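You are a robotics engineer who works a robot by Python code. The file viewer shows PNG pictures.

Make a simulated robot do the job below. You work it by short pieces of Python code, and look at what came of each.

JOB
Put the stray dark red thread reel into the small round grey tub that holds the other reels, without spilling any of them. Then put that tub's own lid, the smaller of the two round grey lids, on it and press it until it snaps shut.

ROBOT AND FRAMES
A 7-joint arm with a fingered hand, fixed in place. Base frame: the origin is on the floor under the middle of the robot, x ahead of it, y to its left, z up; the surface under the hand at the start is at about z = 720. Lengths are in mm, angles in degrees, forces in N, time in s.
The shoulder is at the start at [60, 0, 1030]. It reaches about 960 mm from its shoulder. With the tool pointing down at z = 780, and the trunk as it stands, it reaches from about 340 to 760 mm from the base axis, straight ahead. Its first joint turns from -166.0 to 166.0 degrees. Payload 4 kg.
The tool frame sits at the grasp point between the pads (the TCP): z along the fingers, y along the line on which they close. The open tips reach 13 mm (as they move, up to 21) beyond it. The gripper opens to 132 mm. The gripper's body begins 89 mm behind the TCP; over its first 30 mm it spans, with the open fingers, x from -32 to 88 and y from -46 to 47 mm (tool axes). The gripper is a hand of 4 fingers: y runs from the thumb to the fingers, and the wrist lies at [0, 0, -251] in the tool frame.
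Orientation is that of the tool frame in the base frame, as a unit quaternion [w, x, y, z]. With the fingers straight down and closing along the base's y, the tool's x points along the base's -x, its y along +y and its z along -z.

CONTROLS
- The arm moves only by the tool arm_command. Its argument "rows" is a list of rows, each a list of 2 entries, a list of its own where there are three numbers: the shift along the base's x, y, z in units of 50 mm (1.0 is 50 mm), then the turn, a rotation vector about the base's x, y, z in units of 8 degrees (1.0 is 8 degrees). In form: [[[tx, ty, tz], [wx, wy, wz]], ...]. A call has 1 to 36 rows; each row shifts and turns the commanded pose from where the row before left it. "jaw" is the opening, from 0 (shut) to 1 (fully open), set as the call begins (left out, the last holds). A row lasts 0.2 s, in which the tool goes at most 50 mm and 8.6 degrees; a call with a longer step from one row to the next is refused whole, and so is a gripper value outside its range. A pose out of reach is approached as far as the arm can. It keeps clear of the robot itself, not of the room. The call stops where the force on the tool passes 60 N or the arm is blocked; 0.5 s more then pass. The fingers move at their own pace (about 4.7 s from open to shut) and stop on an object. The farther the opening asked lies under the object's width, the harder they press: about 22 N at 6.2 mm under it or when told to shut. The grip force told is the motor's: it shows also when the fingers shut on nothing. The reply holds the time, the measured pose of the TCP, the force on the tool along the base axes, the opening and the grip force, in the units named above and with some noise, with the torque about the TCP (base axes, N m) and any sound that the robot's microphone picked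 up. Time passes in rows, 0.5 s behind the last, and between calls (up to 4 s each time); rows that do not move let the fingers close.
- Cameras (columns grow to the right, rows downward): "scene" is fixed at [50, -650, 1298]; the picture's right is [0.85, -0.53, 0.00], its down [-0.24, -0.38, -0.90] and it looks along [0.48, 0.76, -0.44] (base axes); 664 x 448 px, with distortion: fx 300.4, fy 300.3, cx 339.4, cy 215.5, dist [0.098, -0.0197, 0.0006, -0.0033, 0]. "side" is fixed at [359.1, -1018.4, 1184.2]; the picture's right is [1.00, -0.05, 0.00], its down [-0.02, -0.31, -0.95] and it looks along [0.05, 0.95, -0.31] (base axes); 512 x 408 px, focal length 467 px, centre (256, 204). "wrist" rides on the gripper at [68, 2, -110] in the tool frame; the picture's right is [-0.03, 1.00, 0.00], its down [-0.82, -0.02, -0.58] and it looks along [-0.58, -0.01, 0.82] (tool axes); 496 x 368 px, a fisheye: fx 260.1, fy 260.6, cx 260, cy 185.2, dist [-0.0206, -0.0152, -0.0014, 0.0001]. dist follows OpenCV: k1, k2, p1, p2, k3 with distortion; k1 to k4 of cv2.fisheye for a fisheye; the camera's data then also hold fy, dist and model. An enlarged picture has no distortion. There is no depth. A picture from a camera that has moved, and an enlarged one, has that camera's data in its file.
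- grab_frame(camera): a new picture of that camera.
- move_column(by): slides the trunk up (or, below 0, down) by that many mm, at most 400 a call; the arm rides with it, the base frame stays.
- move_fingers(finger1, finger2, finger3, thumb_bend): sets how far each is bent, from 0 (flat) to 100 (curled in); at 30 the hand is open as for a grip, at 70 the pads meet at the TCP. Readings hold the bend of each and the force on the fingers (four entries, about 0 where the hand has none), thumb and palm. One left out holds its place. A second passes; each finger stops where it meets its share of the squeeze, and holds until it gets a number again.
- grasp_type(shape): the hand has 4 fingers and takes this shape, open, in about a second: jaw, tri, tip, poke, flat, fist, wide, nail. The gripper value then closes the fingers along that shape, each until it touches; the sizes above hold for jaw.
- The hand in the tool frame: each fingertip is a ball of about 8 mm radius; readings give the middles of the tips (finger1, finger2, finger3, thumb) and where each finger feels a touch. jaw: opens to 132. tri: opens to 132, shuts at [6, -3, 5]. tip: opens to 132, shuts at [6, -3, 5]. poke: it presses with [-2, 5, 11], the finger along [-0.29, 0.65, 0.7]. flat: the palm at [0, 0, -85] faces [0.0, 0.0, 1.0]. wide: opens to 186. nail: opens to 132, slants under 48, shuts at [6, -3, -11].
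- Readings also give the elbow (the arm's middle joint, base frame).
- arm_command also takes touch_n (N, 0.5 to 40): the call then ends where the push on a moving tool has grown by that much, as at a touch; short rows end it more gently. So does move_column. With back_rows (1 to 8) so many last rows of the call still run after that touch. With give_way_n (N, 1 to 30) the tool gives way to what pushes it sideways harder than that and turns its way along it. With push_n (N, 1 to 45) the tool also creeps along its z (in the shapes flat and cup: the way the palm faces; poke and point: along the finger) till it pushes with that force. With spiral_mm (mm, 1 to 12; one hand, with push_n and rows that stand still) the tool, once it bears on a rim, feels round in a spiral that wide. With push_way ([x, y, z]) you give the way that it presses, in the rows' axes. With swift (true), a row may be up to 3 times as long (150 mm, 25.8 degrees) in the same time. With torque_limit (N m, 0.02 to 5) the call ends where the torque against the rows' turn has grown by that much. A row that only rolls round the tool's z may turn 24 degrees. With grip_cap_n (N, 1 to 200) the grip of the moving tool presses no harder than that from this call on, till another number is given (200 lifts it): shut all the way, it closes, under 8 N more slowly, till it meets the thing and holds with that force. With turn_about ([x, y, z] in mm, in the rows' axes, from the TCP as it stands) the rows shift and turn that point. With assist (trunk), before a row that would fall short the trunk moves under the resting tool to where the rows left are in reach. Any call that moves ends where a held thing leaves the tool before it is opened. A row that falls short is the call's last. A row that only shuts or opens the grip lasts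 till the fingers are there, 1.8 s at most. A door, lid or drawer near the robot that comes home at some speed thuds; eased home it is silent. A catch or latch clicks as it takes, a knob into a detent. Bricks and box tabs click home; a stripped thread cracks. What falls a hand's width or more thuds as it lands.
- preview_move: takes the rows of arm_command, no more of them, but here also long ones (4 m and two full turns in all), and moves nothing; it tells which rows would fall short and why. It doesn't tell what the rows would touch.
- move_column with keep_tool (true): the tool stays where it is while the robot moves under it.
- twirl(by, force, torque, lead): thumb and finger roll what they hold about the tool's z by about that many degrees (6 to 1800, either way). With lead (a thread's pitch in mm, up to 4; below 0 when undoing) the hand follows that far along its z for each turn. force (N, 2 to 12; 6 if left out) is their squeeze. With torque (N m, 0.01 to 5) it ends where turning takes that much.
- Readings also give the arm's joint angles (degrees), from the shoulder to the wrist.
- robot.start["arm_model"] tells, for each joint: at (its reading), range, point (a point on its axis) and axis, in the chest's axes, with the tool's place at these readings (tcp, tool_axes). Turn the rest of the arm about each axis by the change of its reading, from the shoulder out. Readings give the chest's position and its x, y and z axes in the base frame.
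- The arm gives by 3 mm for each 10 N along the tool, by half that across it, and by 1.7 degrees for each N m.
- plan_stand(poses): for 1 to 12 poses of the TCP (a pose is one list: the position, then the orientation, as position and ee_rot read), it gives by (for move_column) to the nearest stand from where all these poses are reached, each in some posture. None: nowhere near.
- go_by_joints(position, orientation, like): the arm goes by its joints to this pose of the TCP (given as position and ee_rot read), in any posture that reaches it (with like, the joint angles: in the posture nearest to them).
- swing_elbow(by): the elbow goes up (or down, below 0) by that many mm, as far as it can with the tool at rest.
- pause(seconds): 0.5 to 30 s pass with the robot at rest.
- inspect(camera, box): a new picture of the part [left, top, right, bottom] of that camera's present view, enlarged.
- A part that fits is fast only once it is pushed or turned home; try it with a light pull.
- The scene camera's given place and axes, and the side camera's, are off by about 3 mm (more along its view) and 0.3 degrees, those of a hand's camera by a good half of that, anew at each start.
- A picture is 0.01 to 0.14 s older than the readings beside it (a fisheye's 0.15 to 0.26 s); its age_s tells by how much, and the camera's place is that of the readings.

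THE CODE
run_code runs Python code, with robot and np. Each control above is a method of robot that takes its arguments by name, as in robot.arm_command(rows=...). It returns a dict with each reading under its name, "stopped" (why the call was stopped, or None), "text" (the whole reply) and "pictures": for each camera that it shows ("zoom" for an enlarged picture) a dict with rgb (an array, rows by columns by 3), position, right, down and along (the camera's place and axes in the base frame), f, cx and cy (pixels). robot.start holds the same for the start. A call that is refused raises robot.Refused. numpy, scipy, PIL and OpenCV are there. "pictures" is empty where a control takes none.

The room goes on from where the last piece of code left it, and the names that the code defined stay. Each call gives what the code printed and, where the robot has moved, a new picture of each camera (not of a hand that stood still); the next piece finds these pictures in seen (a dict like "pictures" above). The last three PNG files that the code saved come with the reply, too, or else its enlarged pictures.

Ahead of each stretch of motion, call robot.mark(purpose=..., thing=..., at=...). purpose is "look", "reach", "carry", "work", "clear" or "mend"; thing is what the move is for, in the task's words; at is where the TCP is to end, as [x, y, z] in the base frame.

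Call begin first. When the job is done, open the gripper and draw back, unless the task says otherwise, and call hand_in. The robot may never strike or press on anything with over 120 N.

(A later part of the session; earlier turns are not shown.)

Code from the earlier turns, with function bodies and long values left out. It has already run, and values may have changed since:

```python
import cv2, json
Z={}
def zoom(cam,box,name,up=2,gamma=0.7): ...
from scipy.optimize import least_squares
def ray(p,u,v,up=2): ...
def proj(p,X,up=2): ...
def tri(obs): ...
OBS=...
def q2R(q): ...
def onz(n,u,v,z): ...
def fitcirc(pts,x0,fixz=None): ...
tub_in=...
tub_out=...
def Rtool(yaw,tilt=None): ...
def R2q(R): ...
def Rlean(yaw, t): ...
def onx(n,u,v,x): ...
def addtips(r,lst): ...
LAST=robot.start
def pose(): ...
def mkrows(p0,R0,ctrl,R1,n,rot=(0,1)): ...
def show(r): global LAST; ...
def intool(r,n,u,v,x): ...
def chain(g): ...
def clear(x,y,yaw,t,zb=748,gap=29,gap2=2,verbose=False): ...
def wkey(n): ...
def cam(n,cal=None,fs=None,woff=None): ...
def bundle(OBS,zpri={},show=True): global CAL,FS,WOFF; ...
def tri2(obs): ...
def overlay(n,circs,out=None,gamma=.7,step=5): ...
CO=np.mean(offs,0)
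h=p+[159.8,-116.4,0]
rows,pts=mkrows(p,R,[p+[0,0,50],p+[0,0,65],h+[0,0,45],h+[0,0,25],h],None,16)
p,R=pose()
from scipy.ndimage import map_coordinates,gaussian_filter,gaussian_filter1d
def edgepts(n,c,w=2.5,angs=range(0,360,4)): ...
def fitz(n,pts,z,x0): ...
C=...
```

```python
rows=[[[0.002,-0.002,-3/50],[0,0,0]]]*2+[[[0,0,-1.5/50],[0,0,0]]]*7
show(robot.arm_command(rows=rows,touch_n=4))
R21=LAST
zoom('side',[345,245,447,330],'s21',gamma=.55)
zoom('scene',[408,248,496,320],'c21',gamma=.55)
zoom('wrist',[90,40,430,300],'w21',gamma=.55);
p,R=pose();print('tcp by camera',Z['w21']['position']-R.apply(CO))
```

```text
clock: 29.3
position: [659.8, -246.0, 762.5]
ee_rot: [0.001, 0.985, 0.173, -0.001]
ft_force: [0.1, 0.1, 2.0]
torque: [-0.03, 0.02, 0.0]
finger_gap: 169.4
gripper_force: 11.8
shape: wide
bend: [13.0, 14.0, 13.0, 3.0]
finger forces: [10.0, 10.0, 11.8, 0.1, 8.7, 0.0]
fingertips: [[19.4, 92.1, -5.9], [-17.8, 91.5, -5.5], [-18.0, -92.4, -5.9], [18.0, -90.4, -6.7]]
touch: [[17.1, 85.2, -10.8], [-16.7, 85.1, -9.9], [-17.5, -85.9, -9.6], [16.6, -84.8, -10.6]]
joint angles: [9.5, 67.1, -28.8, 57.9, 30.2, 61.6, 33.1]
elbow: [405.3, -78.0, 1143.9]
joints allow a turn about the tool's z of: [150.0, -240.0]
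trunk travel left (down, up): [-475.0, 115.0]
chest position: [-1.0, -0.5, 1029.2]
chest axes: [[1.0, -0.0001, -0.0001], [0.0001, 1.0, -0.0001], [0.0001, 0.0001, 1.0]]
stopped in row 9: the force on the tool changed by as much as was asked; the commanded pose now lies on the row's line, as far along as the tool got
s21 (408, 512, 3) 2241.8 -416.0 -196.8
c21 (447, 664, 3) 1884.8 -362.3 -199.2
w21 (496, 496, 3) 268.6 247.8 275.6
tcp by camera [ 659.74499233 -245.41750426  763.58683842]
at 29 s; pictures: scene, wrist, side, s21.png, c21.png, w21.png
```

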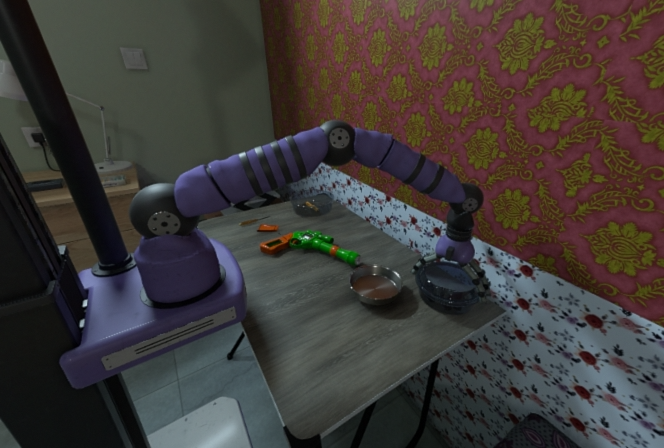

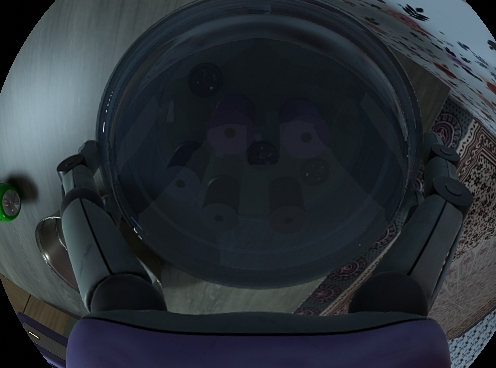

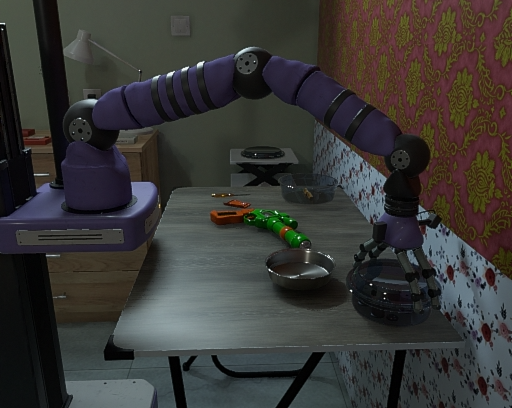

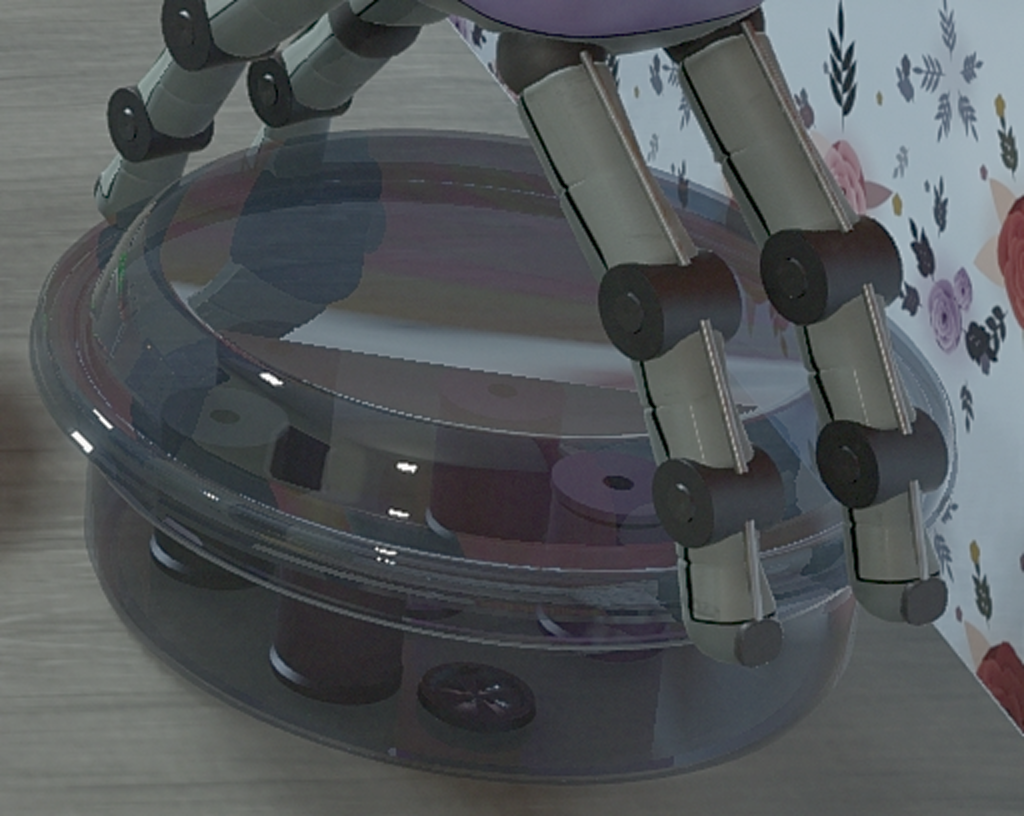

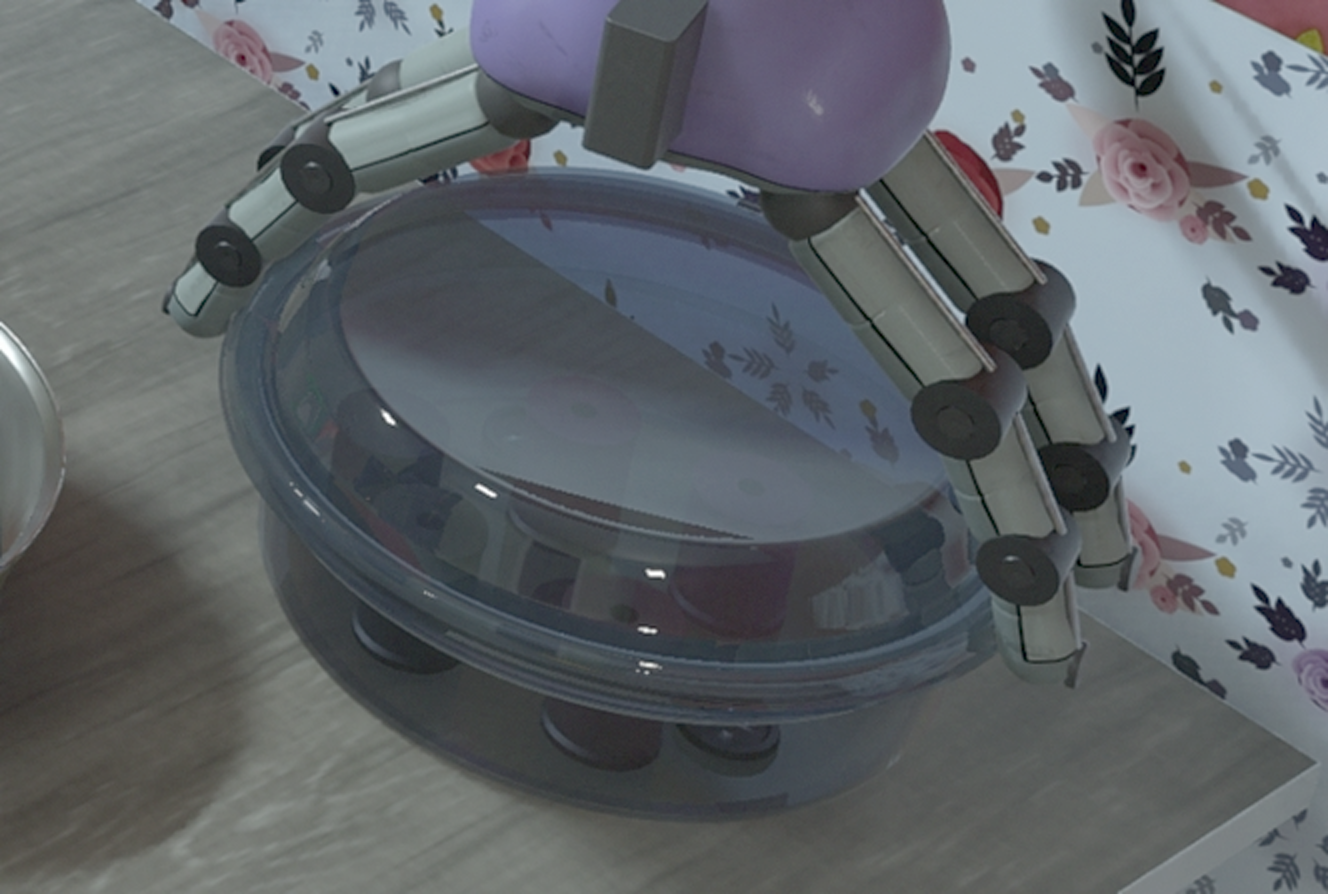

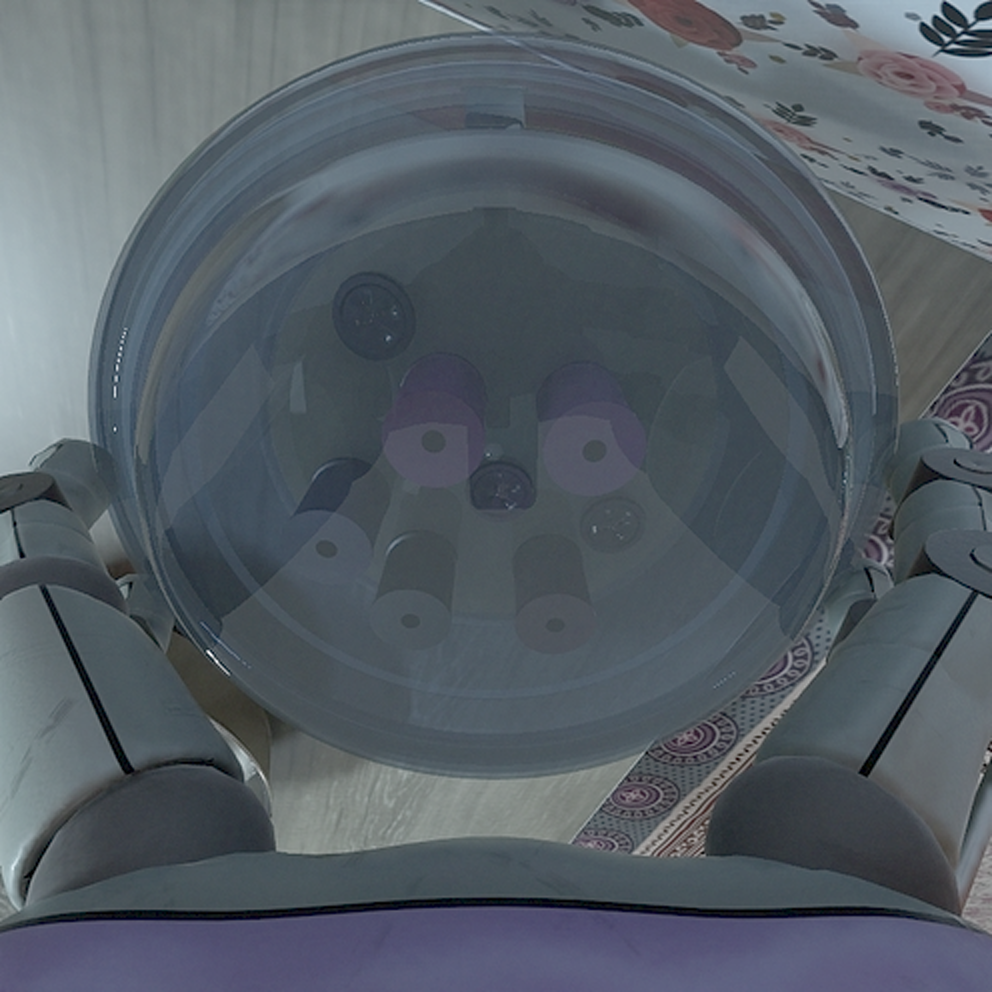

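```python
robot.mark(purpose='work',thing="the tub's own lid, the smaller round grey lid",at=[660,-245.6,759])
show(robot.arm_command(rows=[[[0,0,-1.5/50],[0,0,0]]]*9,touch_n=30))
R22=LAST
zoom('side',[345,245,447,330],'s22',gamma=.55)
zoom('scene',[408,248,496,320],'c22',gamma=.55)
zoom('wrist',[90,40,430,300],'w22',gamma=.55);
p,R=pose();print('tcp by camera',Z['w22']['position']-R.apply(CO))
```

```text
clock: 31.4
position: [659.9, -245.6, 760.3]
ee_rot: [0.002, 0.985, 0.173, 0.001]
ft_force: [-2.8, 1.8, 19.7]
torque: [-0.09, 0.02, 0.05]
finger_gap: 171.7
gripper_force: 12.2
shape: wide
bend: [13.0, 14.0, 12.0, 0.0]
finger forces: [8.5, 10.3, 10.8, 0.1, 9.4, 0.0]
fingertips: [[19.4, 92.1, -5.9], [-17.8, 91.5, -5.5], [-17.5, -92.9, -6.7], [19.0, -91.1, -6.7]]
touch: [[16.3, 85.2, -12.6], [-16.7, 83.8, -11.8], [-17.5, -85.5, -12.8], [17.1, -84.9, -12.9]]
joint angles: [9.6, 67.5, -28.6, 57.8, 30.3, 61.0, 33.0]
elbow: [405.8, -77.9, 1142.8]
joints allow a turn about the tool's z of: [150.0, -240.0]
trunk travel left (down, up): [-475.0, 115.0]
chest position: [-1.3, 1.3, 1029.9]
chest axes: [[1.0, -0.0001, 0.0012], [0.0001, 1.0, -0.0005], [-0.0012, 0.0005, 1.0]]
heard: snap
s22 (408, 512, 3) 2241.8 -416.0 -196.8
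c22 (447, 664, 3) 1884.8 -362.3 -199.2
w22 (496, 496, 3) 268.6 247.8 275.6
tcp by camera [ 660.80982399 -245.15646043  761.03495899]
at 31 s; pictures: scene, wrist, side, s22.png, c22.png, w22.png
```

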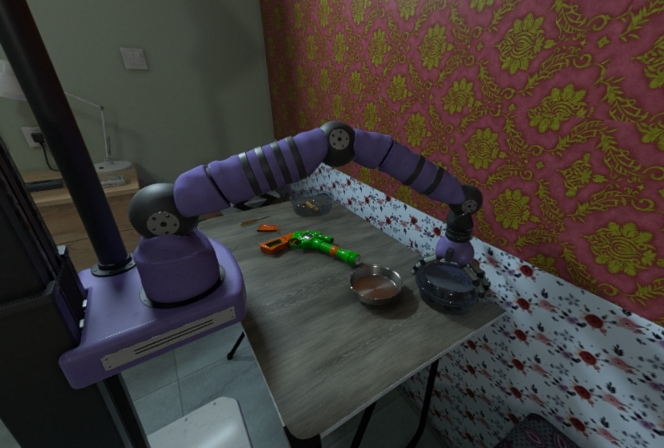

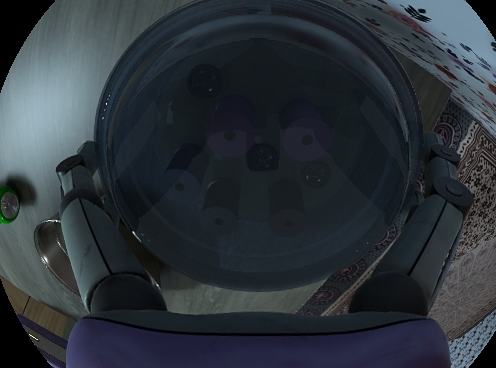

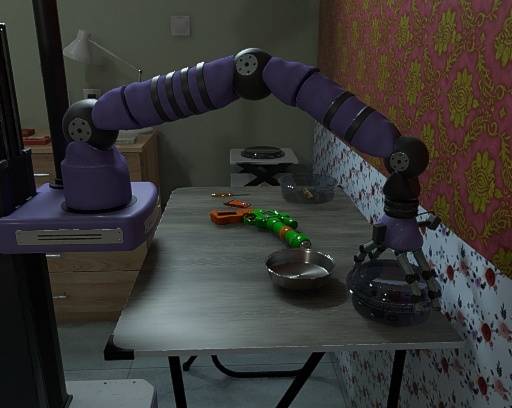

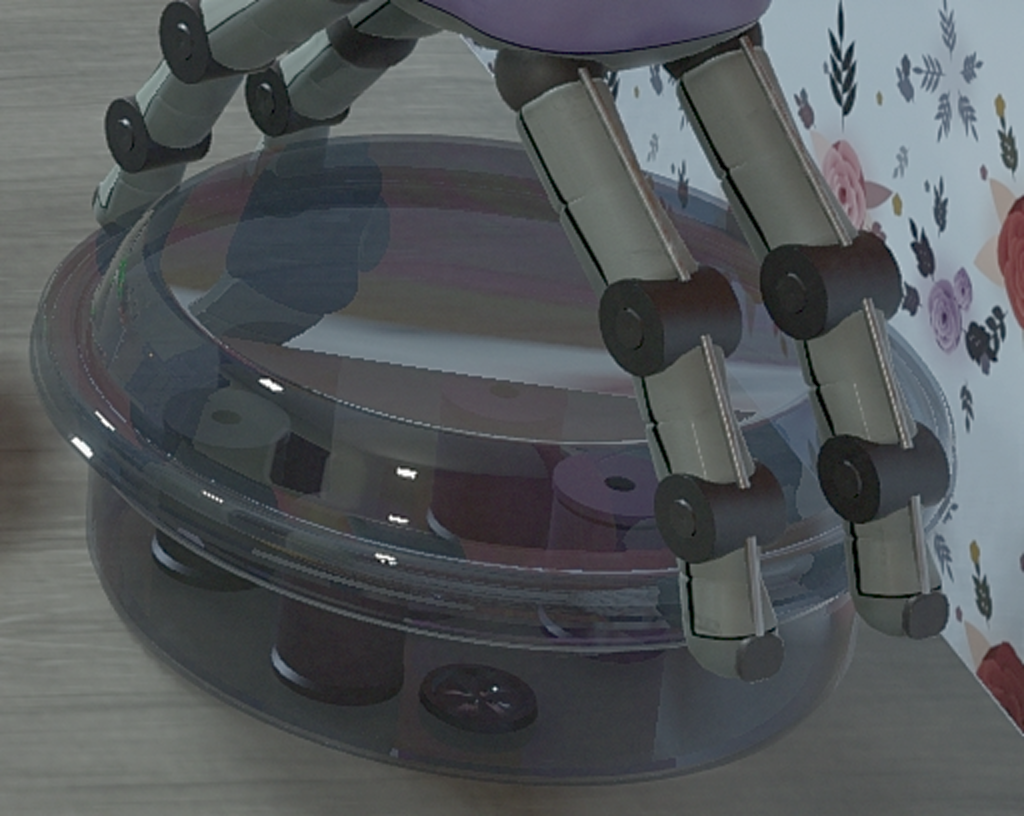

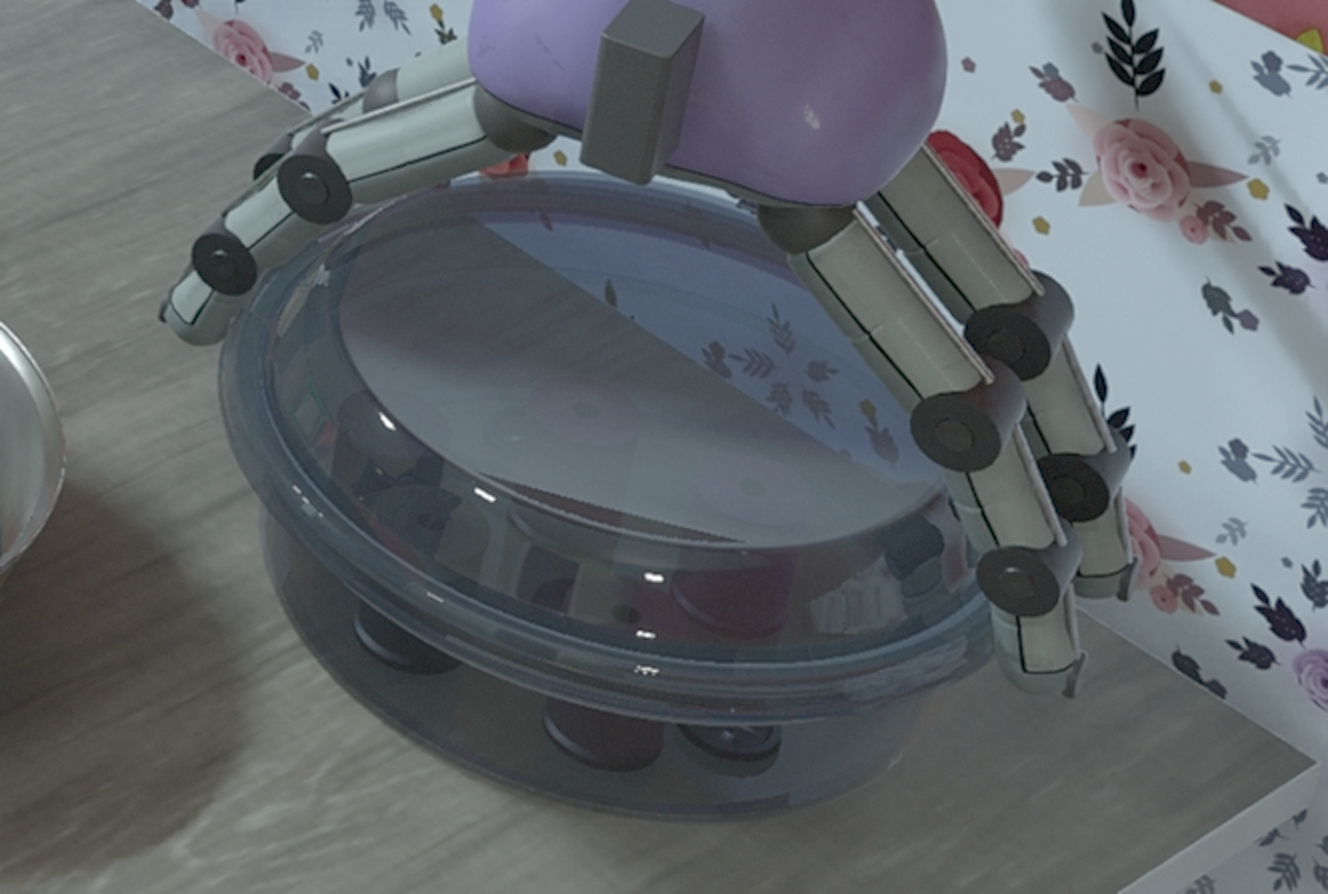

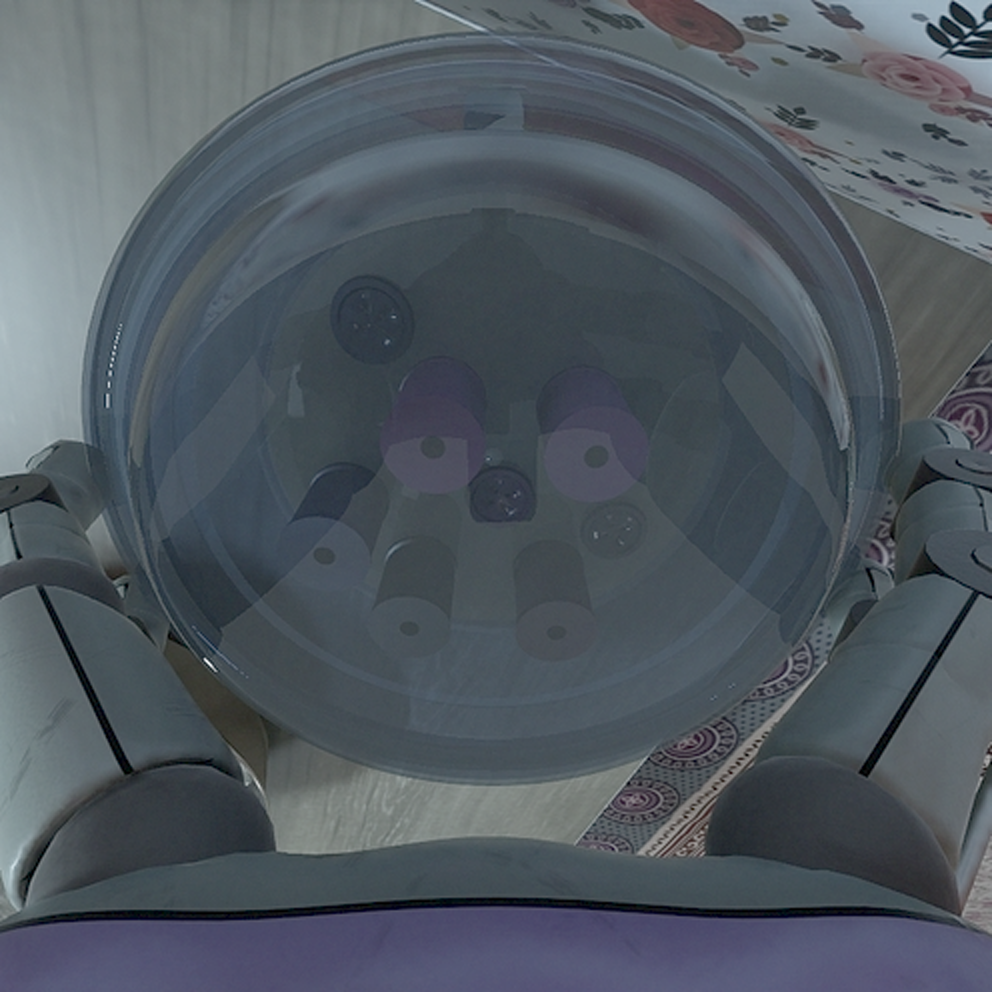

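```python
def shift(a,b,u,v,w=22,h=12):
    A=cv2.resize(Z[a]['rgb'],None,fx=8,fy=8,interpolation=cv2.INTER_CUBIC);B=cv2.resize(Z[b]['rgb'],None,fx=8,fy=8,interpolation=cv2.INTER_CUBIC)
    u*=4;v*=4;w*=4;h*=4
    m=cv2.matchTemplate(B[v-h-48:v+h+48,u-w:u+w],A[v-h:v+h,u-w:u+w],cv2.TM_CCOEFF_NORMED)
    return (m.argmax()-48)/4,round(float(m.max()),2)
for u,v in [(420,131),(215,160),(690,190),(560,436),(271,379),(405,467),(75,250),(915,360)]: print('side',u,v,shift('s21','s22',u,v))
for u,v in [(500,169),(690,185),(700,540),(880,520),(485,490),(655,573),(388,416),(290,262)]: print('scene',u,v,shift('c21','c22',u,v))
zoom('side',[345,272,385,304],'s23',gamma=.5)
zoom('side',[412,275,452,307],'s24',gamma=.5);
```

```text
side 420 131 (np.float64(5.25), 0.98)
side 215 160 (np.float64(6.75), 0.85)
side 690 190 (np.float64(5.75), 0.98)
side 560 436 (np.float64(6.0), 0.97)
side 271 379 (np.float64(6.0), 0.99)
side 405 467 (np.float64(5.75), 0.99)
side 75 250 (np.float64(5.0), 0.95)
side 915 360 (np.float64(6.25), 0.97)
scene 500 169 (np.float64(4.25), 0.64)
scene 690 185 (np.float64(12.0), 0.81)
scene 700 540 (np.float64(4.75), 0.96)
scene 880 520 (np.float64(4.0), 1.0)
scene 485 490 (np.float64(4.75), 0.97)
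scene 655 573 (np.float64(4.5), 0.95)
scene 388 416 (np.float64(5.0), 0.95)
scene 290 262 (np.float64(2.5), 0.65)
s23 (408, 512, 3) 5954.8 -1133.8 -867.0
s24 (408, 512, 3) 5954.8 -1988.0 -905.2
at 31 s; pictures: s23.png, s24.png
```

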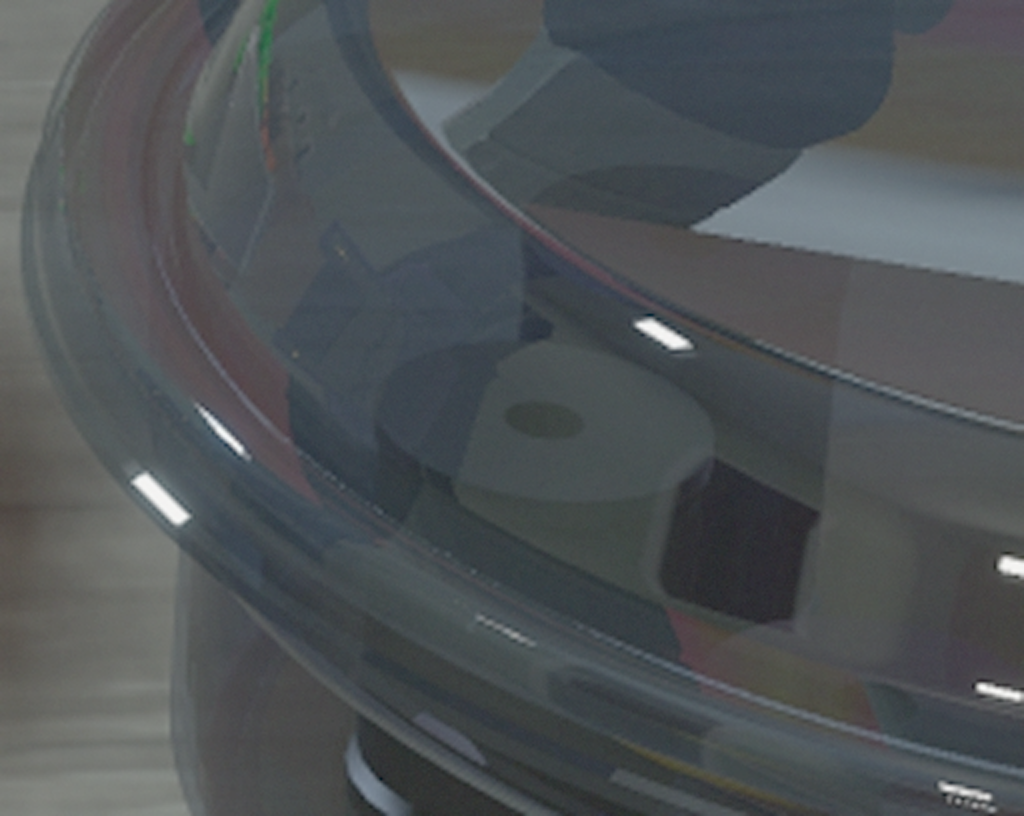

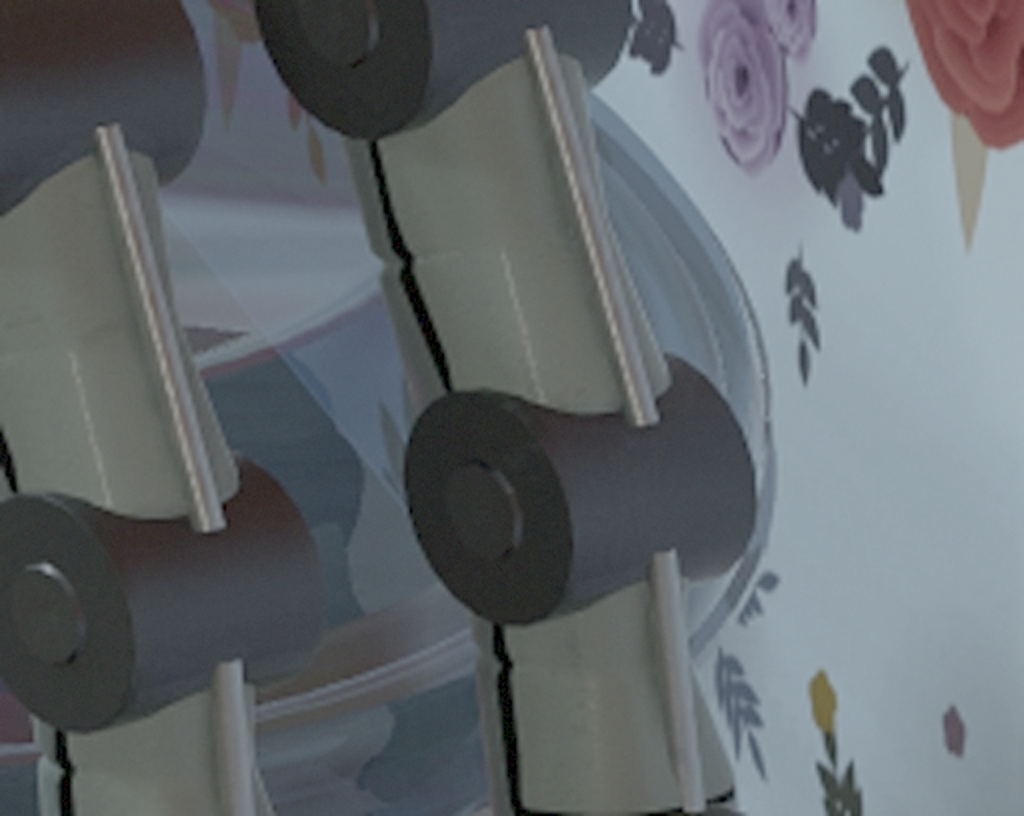

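```python
robot.mark(purpose='work',thing="the tub's own lid, the smaller round grey lid",at=[660,-245.6,765])
p,R=pose()
rows,_=mkrows(p,R,[p+[0,0,15]],None,6)
show(robot.arm_command(rows=rows))
zoom('side',[345,245,447,330],'s25',gamma=.55)
zoom('scene',[408,248,496,320],'c25',gamma=.55)
for nm,u,v in [('lid far',420,137),('lid near',560,442),('tub bottom',560,783),('tub bottom l',250,705),('tub bottom r',760,750),('button',478,697)]:
    A=cv2.resize(Z['s22']['rgb'],None,fx=2,fy=2,interpolation=cv2.INTER_CUBIC);B=cv2.resize(Z['s25']['rgb'],None,fx=2,fy=2,interpolation=cv2.INTER_CUBIC)
    m=cv2.matchTemplate(B[v-14-70:v+14+10,u-25:u+25],A[v-14:v+14,u-25:u+25],cv2.TM_CCOEFF_NORMED);print(nm,m.argmax()-70,m.max())
```

```text
clock: 32.8
position: [660.1, -248.3, 762.7]
ee_rot: [0.0, 0.985, 0.173, -0.002]
ft_force: [0.1, -0.4, -0.8]
torque: [0.0, -0.03, 0.02]
finger_gap: 171.4
gripper_force: 11.9
shape: wide
bend: [13.0, 14.0, 13.0, 0.0]
finger forces: [9.2, 10.1, 9.9, 0.0, 9.9, 0.1]
fingertips: [[19.4, 92.1, -5.9], [-17.8, 91.5, -5.5], [-18.5, -91.6, -7.6], [19.0, -91.1, -6.7]]
touch: [[17.3, 84.5, -9.9], [-17.9, 84.1, -10.4], [-16.3, -85.6, -10.8], [19.0, -84.5, -11.5]]
joint angles: [9.6, 67.0, -28.6, 57.9, 30.0, 61.7, 33.1]
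elbow: [404.9, -75.7, 1142.4]
joints allow a turn about the tool's z of: [150.0, -240.0]
trunk travel left (down, up): [-475.0, 115.0]
chest position: [0.5, -0.5, 1029.8]
chest axes: [[1.0, -0.0001, -0.0002], [0.0001, 1.0, 0.0001], [0.0002, -0.0001, 1.0]]
s25 (408, 512, 3) 2241.8 -416.0 -196.8
c25 (447, 664, 3) 1884.8 -362.3 -199.2
lid far -9 0.9798364
lid near -6 0.96018165
tub bottom -6 0.9077214
tub bottom l -6 0.9609637
tub bottom r -7 0.94823986
button -7 0.2998911
at 33 s; pictures: scene, wrist, side, s25.png, c25.png
```

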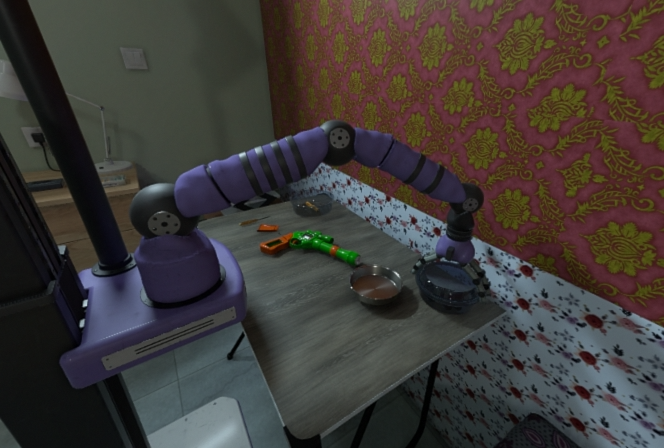

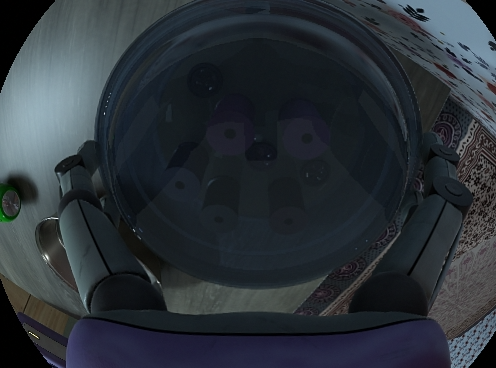

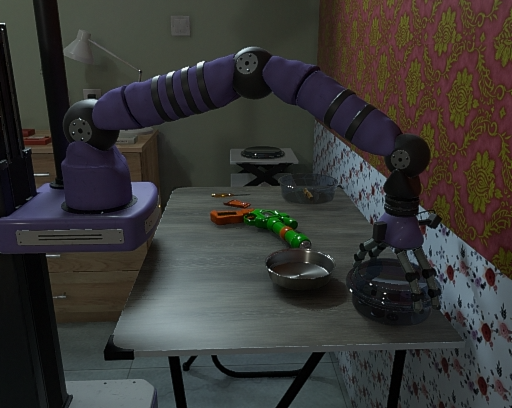

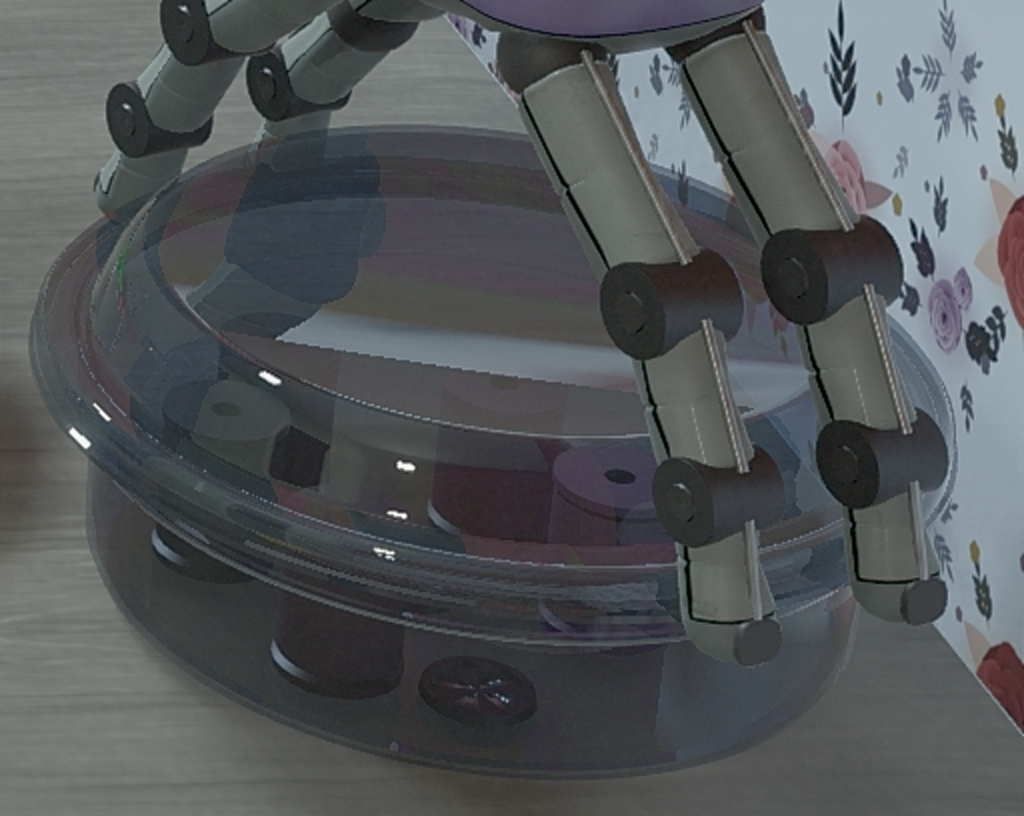

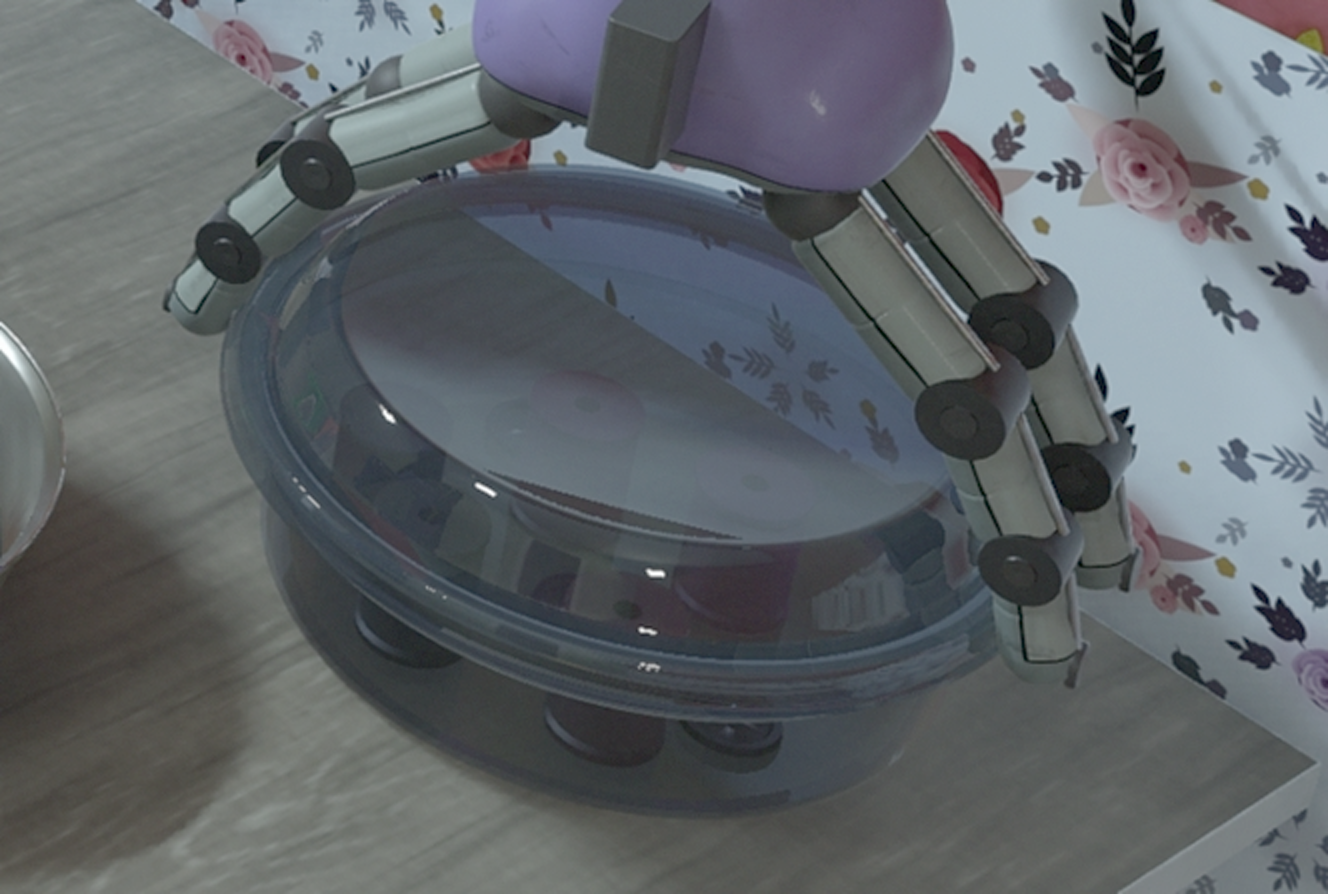

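```python
robot.mark(purpose='carry',thing='small round grey tub with its lid on',at=[660,-246,761])
show(robot.arm_command(rows=[[[0,0,-1/50],[0,0,0]]]*2))
robot.mark(purpose='clear',thing='small round grey tub with its lid on',at=[590,-235,890])
p,R=pose()
rows,pts=mkrows(p,R,[p+[0,0,70],p+[0,0,100],np.array([590,-235,890.])],None,9)
show(robot.arm_command(rows=[[[0,0,0],[0,0,0]]]*4+rows,jaw=1))
zoom('side',[345,252,445,332],'s26',gamma=.55)
zoom('scene',[412,256,490,320],'c26',gamma=.55)
C=[((660.2,-245.6,772,86.3),(255,255,0)),((660.2,-245.6,789.8,65.5),(0,255,255))]
overlay('s26',C,gamma=.55)
zoom('side',[150,160,460,360],'s27');
```

```text
clock: 33.5
position: [659.3, -245.2, 762.2]
ee_rot: [0.001, 0.985, 0.173, -0.002]
ft_force: [0.7, -0.1, -0.6]
torque: [-0.03, -0.02, 0.01]
finger_gap: 171.4
gripper_force: 12.2
shape: wide
bend: [13.0, 14.0, 13.0, 0.0]
finger forces: [9.3, 10.2, 9.9, 0.0, 10.0, 0.0]
fingertips: [[19.4, 92.1, -5.9], [-17.8, 91.5, -5.5], [-18.5, -91.6, -7.6], [19.0, -91.1, -6.7]]
touch: [[17.4, 85.2, -10.3], [-16.6, 84.5, -10.6], [-16.8, -85.4, -10.7], [18.6, -84.7, -10.9]]
joint angles: [9.5, 67.1, -28.6, 58.1, 30.0, 61.4, 33.1]
elbow: [404.6, -77.2, 1143.3]
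joints allow a turn about the tool's z of: [150.0, -240.0]
trunk travel left (down, up): [-475.0, 115.0]
chest position: [0.4, -0.4, 1029.9]
chest axes: [[1.0, -0.0001, -0.0002], [0.0001, 1.0, 0.0], [0.0002, 0.0, 1.0]]
clock: 37.3
position: [590.7, -235.9, 891.9]
ee_rot: [0.0, 0.985, 0.173, -0.001]
ft_force: [0.2, -0.3, 0.0]
torque: [0.0, -0.05, 0.0]
finger_gap: 185.0
gripper_force: 0.0
shape: wide
bend: [2.0, 2.0, 2.0, 0.0]
finger forces: [0.0, 0.1, 0.0, 0.1, 0.0, 0.0]
fingertips: [[17.8, 101.8, -12.9], [-17.2, 101.9, -13.0], [-18.6, -102.8, -12.7], [19.2, -100.0, -13.3]]
joint angles: [5.4, 46.1, -31.6, 78.1, 25.1, 62.8, 29.5]
elbow: [346.8, -44.1, 1263.8]
joints allow a turn about the tool's z of: [160.0, -250.0]
trunk travel left (down, up): [-475.0, 115.0]
chest position: [0.3, -0.4, 1029.9]
chest axes: [[1.0, -0.0001, -0.0001], [0.0001, 1.0, 0.0], [0.0001, 0.0, 1.0]]
s26 (408, 512, 3) 2381.9 -452.9 -244.8
c26 (447, 664, 3) 2120.4 -442.6 -280.0
s27 (408, 512, 3) 771.4 175.1 111.5
at 37 s; pictures: scene, wrist, side, c26.png, s26.png, s27.png
```

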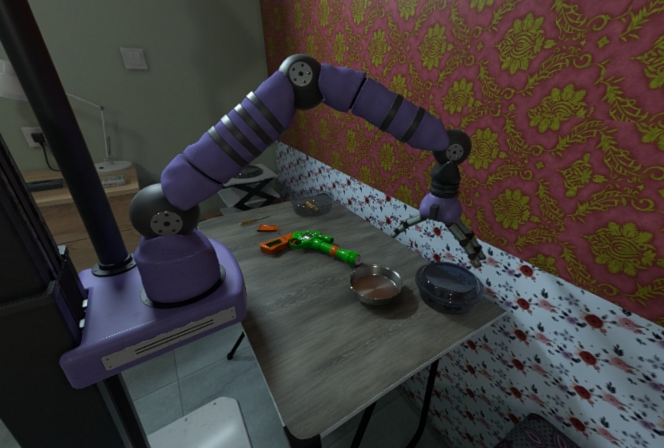

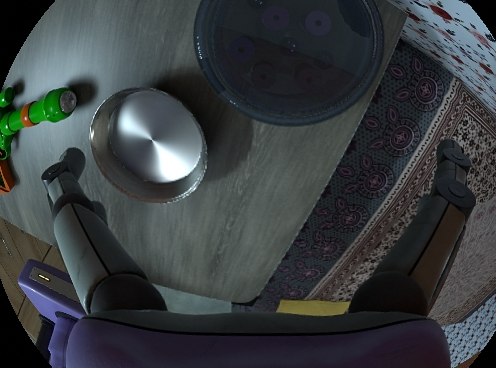

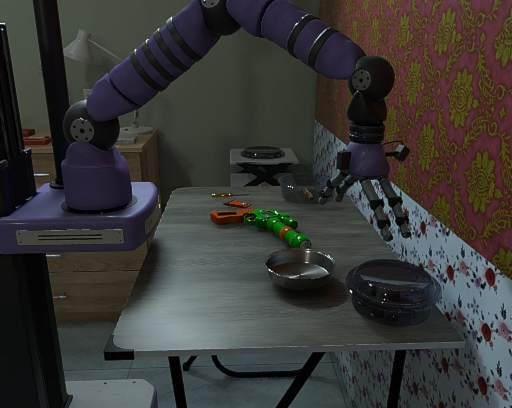

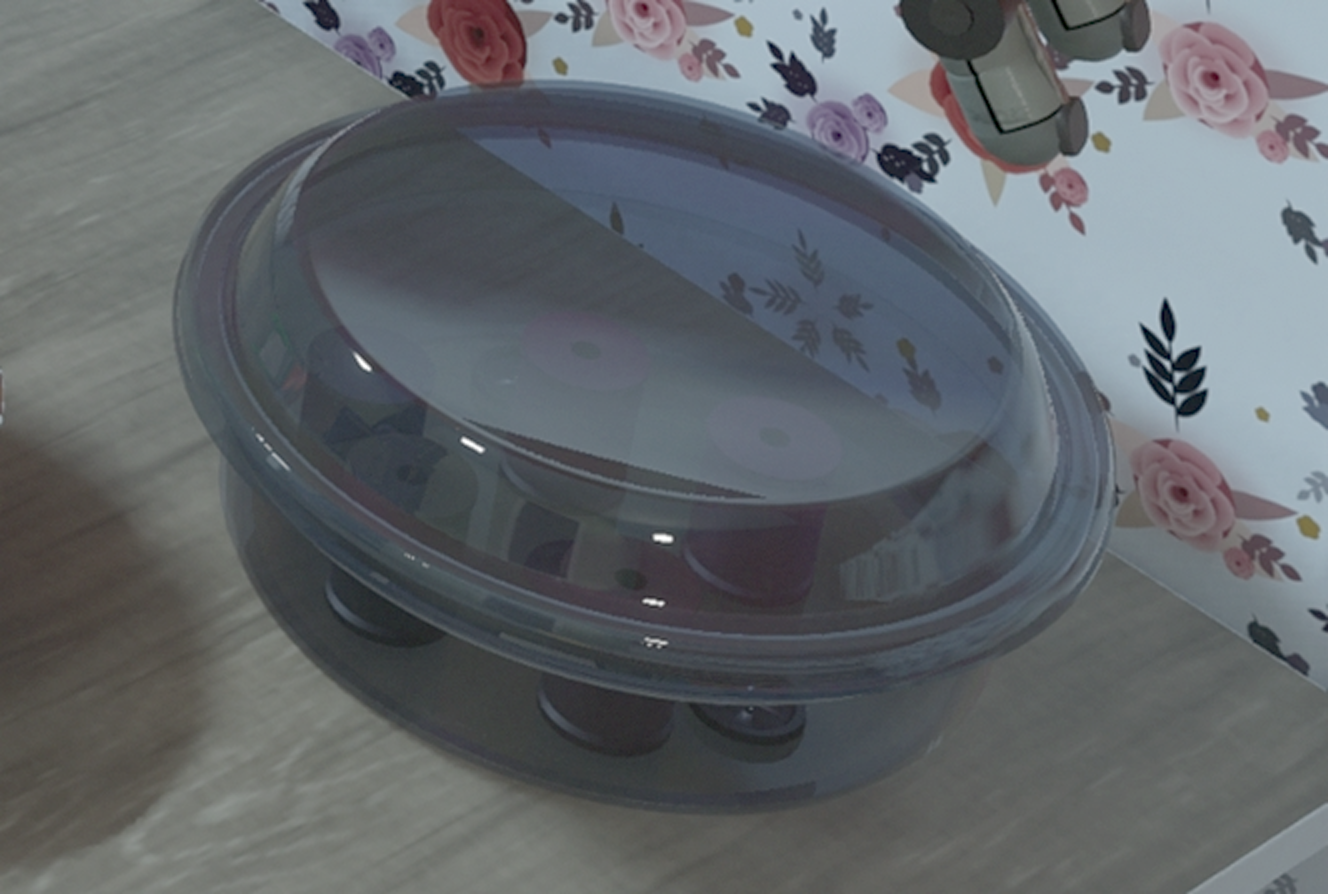

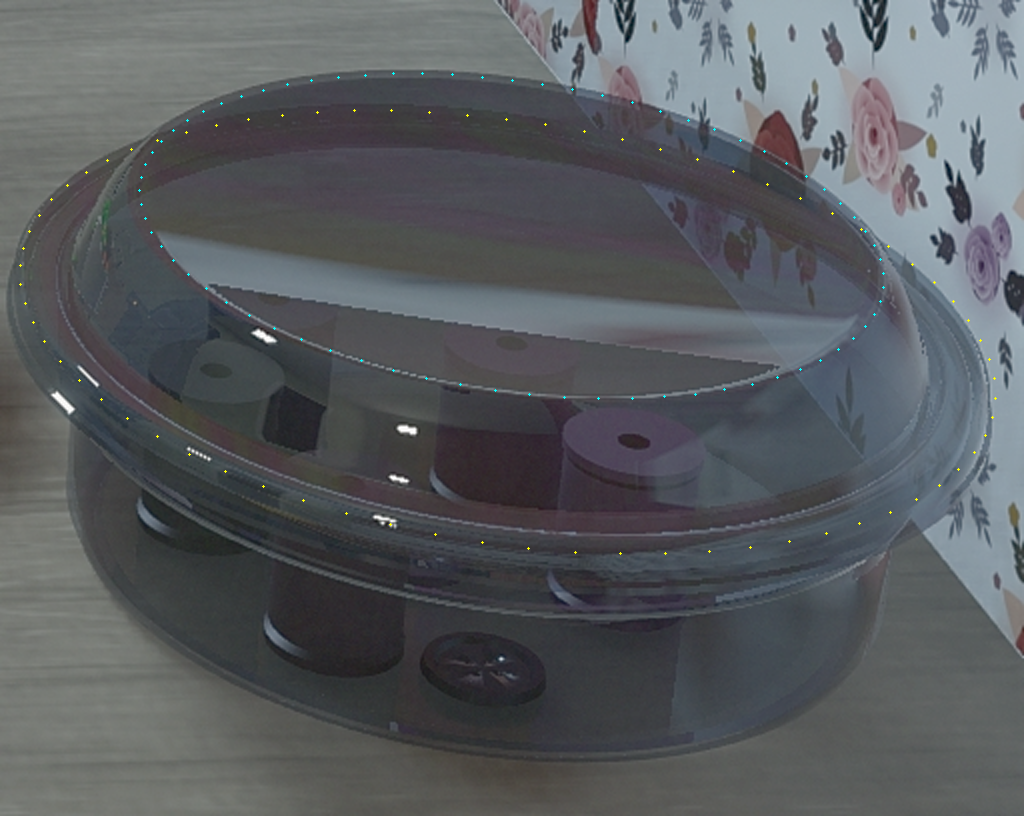

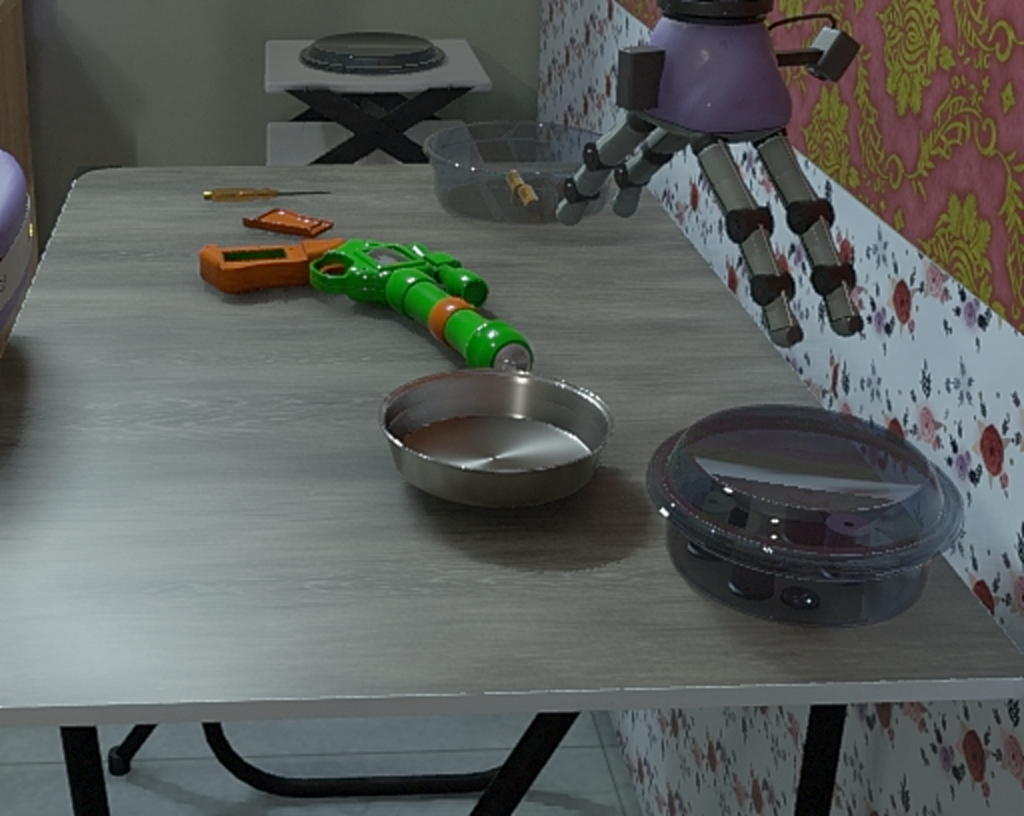

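Request:
hand_in()

```text
Handed in.
```

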